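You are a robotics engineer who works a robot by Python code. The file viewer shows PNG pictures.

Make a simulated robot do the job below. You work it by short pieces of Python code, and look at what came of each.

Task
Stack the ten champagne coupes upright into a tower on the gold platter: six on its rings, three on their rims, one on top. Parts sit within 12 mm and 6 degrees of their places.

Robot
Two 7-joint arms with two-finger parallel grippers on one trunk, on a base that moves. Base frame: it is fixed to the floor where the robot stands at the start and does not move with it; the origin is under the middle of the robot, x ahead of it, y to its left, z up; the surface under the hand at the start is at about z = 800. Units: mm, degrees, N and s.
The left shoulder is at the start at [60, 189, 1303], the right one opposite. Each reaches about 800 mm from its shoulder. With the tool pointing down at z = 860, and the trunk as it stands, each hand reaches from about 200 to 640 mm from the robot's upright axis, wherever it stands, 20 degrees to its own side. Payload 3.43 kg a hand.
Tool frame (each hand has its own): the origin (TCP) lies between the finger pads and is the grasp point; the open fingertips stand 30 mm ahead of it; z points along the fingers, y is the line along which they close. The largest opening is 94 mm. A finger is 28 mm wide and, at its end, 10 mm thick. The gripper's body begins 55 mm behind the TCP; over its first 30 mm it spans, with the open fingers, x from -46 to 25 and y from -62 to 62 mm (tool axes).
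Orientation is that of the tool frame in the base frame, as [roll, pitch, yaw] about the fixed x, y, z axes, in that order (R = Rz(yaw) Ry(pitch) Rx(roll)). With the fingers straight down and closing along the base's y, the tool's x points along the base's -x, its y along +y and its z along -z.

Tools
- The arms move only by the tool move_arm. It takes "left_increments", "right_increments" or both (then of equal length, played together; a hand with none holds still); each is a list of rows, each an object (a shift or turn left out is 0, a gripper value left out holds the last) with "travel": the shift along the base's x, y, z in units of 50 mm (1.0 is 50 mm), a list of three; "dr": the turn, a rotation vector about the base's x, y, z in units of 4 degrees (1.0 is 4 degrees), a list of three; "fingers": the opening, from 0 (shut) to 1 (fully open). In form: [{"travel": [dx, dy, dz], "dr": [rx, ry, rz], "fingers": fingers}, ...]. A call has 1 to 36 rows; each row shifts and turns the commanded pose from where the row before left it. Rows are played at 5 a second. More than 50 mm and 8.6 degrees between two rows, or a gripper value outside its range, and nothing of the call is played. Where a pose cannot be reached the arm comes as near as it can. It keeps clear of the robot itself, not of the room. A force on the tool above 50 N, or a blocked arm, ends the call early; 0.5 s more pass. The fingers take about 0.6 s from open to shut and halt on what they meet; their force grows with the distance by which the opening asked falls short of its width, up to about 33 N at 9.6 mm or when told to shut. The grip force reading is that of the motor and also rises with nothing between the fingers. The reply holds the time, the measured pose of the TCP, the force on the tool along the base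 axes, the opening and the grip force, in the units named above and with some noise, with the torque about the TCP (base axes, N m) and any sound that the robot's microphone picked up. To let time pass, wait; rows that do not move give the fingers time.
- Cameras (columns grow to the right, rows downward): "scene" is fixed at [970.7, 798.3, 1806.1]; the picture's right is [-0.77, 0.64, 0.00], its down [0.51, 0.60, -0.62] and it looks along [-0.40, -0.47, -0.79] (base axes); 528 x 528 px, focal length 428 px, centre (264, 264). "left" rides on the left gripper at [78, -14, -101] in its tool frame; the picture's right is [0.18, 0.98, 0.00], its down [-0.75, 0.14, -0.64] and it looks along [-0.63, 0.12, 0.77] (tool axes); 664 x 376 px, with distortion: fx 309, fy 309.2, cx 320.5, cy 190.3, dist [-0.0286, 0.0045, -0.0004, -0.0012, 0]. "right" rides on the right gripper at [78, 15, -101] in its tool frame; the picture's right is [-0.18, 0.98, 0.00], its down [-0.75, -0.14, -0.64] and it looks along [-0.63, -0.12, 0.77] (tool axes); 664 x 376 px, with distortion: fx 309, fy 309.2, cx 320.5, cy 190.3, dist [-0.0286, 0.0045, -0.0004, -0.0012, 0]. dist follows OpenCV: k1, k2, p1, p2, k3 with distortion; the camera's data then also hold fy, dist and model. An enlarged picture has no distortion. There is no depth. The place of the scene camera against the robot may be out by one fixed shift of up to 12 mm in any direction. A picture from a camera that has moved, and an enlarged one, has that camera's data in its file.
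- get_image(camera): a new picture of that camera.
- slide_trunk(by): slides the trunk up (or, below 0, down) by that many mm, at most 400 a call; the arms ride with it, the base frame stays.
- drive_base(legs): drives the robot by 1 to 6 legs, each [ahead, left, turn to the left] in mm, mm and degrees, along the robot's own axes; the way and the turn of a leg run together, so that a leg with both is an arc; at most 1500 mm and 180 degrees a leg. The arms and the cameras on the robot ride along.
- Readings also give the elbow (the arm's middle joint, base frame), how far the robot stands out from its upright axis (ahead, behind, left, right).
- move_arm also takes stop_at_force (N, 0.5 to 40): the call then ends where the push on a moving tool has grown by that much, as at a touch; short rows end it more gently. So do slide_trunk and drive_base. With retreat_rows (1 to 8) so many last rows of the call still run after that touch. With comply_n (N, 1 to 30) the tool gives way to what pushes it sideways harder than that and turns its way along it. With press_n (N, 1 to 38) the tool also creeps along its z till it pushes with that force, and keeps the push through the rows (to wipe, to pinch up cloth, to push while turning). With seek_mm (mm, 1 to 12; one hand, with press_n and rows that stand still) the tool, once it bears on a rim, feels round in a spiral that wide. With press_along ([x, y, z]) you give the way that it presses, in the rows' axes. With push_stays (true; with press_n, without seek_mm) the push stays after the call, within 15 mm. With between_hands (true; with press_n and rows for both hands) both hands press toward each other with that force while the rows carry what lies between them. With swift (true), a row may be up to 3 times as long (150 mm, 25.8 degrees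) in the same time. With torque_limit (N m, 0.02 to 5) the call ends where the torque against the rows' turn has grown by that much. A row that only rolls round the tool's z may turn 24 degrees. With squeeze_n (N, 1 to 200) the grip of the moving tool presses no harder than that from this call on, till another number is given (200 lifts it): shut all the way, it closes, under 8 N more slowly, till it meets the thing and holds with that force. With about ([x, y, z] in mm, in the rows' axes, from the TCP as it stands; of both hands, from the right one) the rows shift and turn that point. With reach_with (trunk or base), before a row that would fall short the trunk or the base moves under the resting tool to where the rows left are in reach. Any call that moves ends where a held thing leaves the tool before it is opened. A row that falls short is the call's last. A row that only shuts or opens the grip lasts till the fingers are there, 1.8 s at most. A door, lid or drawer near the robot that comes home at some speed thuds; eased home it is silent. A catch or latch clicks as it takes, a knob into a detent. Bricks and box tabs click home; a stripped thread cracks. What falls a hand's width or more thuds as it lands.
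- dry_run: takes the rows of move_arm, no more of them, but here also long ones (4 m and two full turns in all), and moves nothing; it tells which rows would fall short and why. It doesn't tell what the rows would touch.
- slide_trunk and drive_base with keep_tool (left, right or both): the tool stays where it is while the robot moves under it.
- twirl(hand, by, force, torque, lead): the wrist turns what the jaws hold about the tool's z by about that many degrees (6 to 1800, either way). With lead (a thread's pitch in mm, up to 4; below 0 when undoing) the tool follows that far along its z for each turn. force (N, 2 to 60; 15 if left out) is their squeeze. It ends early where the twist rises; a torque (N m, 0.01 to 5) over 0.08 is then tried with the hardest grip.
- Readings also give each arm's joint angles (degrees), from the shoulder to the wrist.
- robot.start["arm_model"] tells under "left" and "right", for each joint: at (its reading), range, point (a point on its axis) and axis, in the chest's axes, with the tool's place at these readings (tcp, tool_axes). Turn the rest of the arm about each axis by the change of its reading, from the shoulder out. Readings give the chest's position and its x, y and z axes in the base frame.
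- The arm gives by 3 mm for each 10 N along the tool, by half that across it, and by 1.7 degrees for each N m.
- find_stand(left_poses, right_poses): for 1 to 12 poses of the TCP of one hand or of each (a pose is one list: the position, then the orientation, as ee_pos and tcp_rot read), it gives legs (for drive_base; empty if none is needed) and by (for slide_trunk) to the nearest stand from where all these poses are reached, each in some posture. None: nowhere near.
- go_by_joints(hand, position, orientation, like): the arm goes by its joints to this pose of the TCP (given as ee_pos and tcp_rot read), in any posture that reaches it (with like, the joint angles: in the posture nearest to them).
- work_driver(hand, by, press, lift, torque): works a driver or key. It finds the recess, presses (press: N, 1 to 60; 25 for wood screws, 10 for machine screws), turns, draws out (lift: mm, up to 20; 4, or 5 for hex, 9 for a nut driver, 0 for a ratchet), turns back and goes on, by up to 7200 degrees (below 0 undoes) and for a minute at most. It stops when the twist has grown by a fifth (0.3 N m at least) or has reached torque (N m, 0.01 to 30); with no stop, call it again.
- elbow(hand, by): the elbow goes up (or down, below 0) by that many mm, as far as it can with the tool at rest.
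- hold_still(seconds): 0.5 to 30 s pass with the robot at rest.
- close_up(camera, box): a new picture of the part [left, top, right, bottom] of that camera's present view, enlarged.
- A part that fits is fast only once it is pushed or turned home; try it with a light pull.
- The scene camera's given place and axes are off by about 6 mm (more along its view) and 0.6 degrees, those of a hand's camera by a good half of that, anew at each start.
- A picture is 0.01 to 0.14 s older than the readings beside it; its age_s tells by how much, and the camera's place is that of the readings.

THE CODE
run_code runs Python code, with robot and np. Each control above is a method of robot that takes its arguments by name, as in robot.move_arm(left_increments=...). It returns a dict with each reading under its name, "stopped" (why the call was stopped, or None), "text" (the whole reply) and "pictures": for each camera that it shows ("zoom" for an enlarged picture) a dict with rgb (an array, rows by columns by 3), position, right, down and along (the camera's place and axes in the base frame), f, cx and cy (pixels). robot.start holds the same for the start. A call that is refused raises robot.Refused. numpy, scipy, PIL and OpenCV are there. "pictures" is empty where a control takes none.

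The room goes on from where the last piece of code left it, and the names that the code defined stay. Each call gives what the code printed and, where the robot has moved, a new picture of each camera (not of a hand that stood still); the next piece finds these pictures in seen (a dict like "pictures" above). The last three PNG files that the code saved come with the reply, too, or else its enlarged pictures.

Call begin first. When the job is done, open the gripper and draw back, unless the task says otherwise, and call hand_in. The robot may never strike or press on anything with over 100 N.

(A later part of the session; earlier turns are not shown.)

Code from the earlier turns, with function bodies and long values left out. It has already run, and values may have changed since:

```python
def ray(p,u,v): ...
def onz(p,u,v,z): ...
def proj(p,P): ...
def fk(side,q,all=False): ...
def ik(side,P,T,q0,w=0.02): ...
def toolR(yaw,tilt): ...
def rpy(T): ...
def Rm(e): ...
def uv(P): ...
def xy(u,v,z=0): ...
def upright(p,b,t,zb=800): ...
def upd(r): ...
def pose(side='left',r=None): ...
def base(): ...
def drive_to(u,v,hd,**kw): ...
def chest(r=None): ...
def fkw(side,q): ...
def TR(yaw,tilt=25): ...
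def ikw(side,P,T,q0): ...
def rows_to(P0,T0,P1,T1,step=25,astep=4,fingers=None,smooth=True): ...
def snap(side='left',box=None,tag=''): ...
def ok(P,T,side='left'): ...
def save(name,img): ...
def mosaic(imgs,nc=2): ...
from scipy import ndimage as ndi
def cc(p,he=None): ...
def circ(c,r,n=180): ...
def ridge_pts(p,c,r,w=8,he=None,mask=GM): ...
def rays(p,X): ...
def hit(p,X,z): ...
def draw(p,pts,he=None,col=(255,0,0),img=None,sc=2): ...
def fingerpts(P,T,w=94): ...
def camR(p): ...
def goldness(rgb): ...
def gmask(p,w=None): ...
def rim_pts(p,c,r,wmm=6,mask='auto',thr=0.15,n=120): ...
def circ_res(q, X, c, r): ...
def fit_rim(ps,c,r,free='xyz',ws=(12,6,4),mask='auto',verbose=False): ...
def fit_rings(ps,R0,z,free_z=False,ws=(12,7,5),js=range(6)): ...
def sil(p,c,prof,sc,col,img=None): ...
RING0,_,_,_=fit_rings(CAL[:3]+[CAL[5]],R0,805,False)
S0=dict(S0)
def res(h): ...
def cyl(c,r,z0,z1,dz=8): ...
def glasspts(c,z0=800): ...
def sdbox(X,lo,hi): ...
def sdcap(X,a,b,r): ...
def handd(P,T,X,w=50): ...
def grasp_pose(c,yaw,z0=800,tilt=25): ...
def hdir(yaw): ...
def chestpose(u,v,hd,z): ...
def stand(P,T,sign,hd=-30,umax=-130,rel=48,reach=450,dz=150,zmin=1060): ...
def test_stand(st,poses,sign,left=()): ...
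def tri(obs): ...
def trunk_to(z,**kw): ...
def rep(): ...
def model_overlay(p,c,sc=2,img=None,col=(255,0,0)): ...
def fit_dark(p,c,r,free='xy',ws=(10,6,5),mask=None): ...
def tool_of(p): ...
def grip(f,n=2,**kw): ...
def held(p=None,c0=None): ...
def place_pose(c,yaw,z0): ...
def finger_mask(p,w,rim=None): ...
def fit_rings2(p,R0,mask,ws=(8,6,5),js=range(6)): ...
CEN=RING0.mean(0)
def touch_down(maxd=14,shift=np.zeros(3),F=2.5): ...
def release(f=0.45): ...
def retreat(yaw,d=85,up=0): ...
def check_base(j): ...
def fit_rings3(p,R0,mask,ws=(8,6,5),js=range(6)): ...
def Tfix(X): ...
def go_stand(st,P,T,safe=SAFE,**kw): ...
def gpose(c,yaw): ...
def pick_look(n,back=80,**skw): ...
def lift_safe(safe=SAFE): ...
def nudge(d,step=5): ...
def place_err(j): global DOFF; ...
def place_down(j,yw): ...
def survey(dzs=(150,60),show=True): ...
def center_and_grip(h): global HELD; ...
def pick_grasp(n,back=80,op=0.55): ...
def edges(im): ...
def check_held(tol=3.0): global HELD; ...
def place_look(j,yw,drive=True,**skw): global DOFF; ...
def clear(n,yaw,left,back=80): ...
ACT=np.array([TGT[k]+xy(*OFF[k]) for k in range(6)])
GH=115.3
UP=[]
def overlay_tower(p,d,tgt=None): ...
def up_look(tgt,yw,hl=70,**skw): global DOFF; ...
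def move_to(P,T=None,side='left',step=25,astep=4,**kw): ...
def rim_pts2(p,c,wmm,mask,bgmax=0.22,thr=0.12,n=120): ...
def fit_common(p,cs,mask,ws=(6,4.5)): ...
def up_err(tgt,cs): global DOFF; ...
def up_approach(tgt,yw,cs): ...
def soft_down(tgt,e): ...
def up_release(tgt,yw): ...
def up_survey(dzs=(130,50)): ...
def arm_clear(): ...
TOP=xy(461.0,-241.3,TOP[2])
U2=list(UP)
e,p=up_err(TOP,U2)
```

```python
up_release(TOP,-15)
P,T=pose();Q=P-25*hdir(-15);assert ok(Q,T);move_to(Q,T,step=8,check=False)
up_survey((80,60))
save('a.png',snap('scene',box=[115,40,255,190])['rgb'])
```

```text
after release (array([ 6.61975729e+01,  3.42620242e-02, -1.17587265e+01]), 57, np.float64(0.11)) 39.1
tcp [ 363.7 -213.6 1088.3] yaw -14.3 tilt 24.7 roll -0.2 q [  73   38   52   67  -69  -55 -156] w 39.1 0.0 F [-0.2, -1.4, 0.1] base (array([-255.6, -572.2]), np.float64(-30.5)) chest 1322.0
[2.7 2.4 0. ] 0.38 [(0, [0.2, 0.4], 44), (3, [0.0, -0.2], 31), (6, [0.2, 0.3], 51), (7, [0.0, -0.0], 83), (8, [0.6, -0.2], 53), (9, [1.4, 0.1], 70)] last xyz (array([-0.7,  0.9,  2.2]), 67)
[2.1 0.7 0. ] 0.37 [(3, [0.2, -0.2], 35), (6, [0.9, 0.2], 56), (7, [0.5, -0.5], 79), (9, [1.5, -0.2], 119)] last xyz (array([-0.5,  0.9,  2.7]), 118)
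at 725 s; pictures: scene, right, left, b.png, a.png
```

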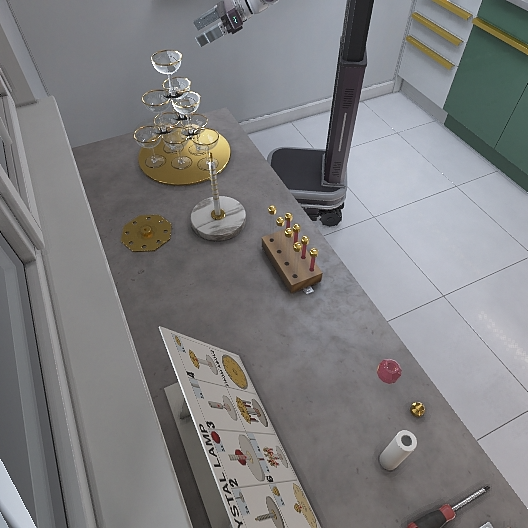

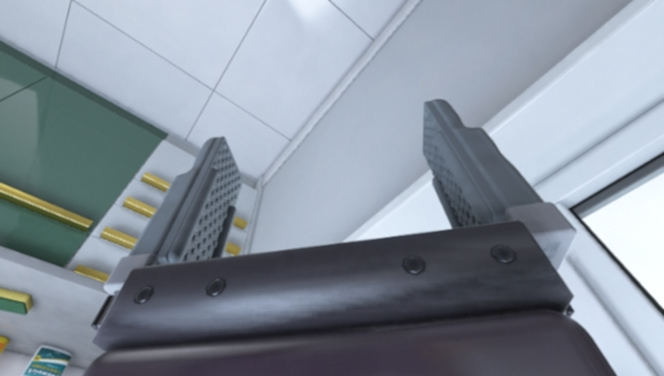

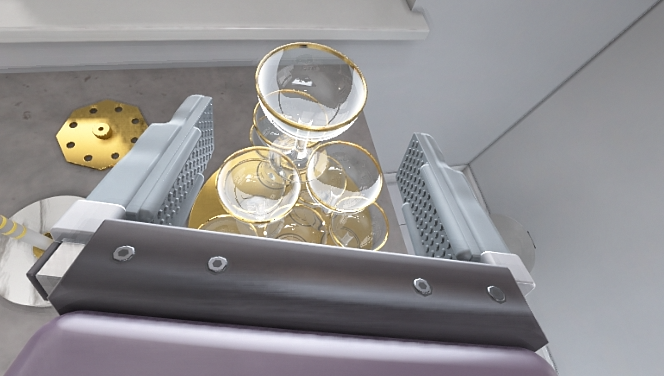

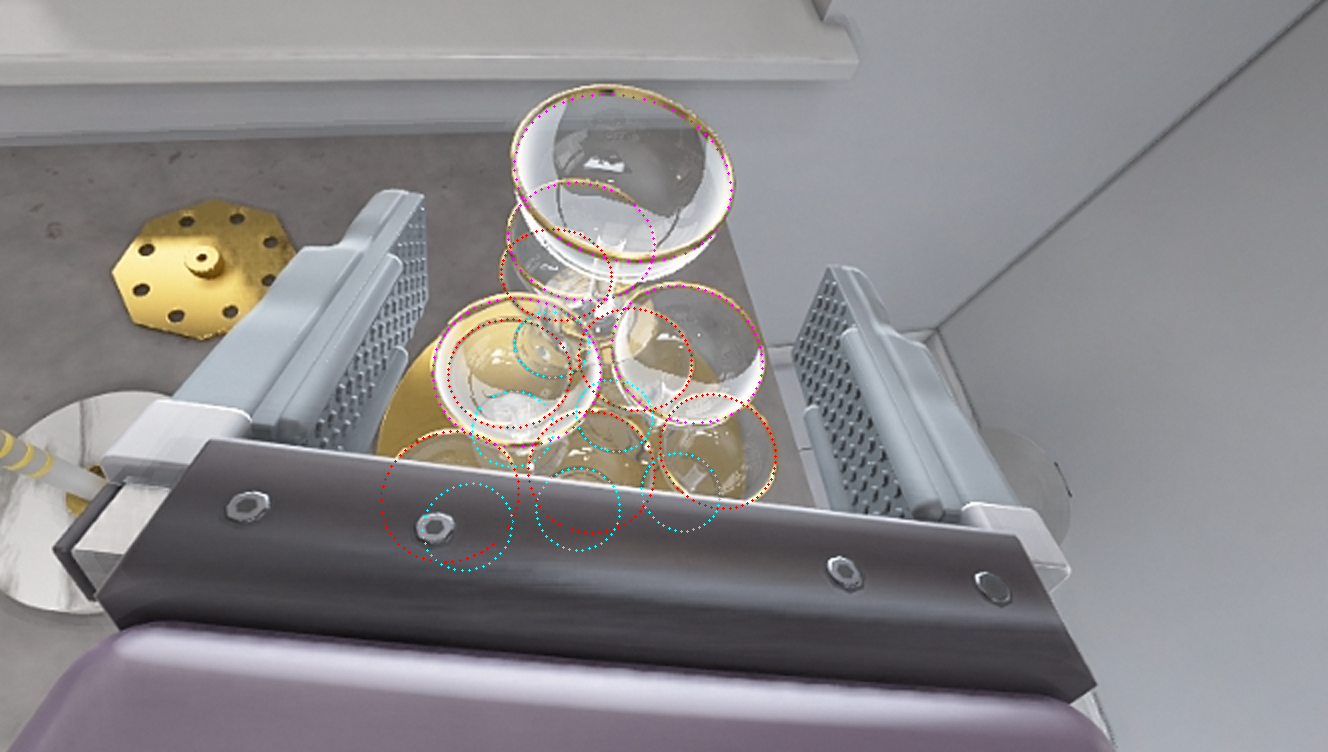

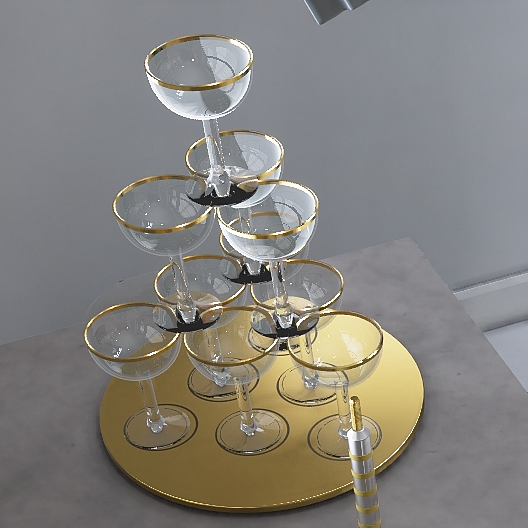

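```python
a0=snap('scene',box=[115,40,255,190])['rgb']
b,h=base();r=drive_to(b[0]-220,b[1]+40,h);rep()
r=upd(robot.hold_still(seconds=15))
a1=snap('scene',box=[115,40,255,190])['rgb']
now=snap('scene')['rgb']
def nd(a,b):
    a=ndi.gaussian_filter(a.astype(float).mean(2),1);b=ndi.gaussian_filter(b.astype(float).mean(2),1);b*=np.median(a)/np.median(b)
    return np.repeat(np.clip(np.abs(a-b)*5,0,255)[...,None],3,2)
save('a.png',mosaic([a1,nd(a0,a1),now,nd(S0['rgb'],now)]))
off=[np.linalg.norm((ACT[k]-RING0[k])[:2]).round(1) for k in range(6)]+[np.linalg.norm((UP[i]-RING0[list(t)].mean(0))[:2]).round(1) for i,t in enumerate([(0,1,2),(1,3,4),(2,4,5),range(6)])]
print('mm from places',off,r['left_grip_width'],r['right_grip_width'])
```

```text
tcp [ 119.3 -168.9 1230.4] yaw -14.5 tilt 24.6 roll -0.2 q [  76   27   51   76  -74  -55 -153] w 93.5 0.1 F [-0.1, -0.7, 1.0] base (array([-474.7, -531.6]), np.float64(-30.2)) chest 1401.2
mm from places [np.float64(3.2), np.float64(2.7), np.float64(1.3), np.float64(2.4), np.float64(1.1), np.float64(3.2), np.float64(3.2), np.float64(3.6), np.float64(1.3), np.float64(1.5)] 93.5 93.8
at 742 s; pictures: scene, right, left, a.png
```

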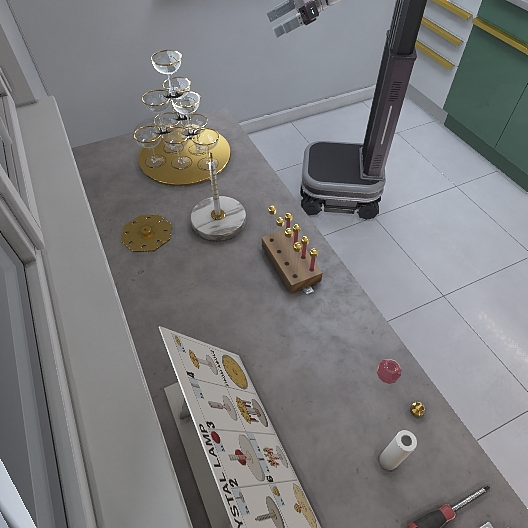

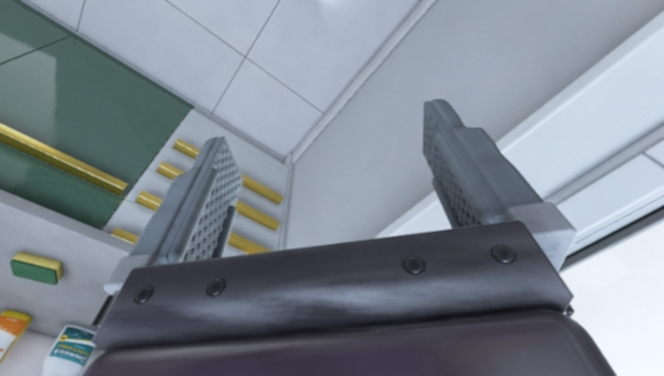

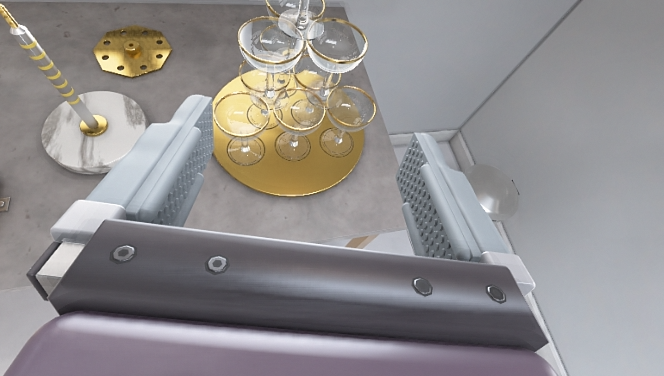

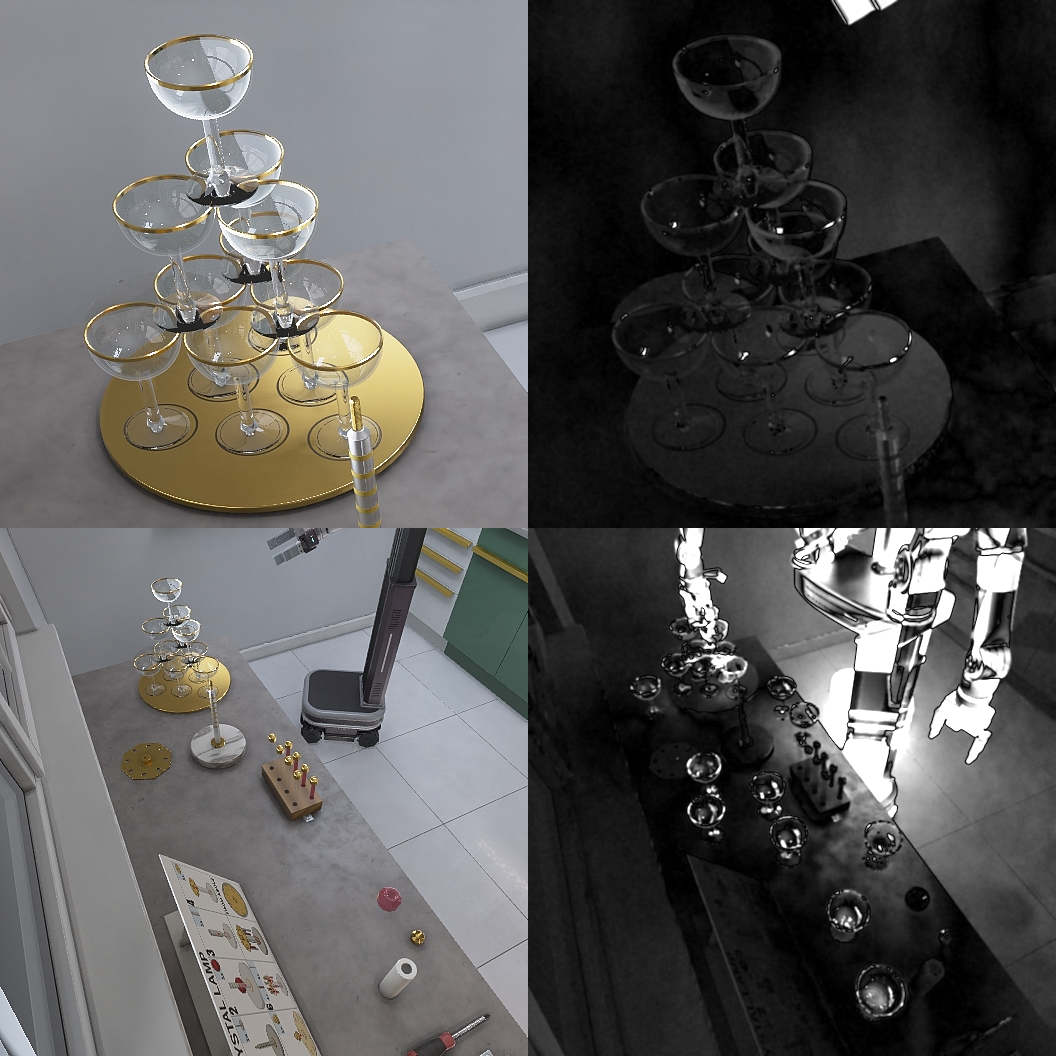

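Request:
hand_in()

```text
Handed in.
```

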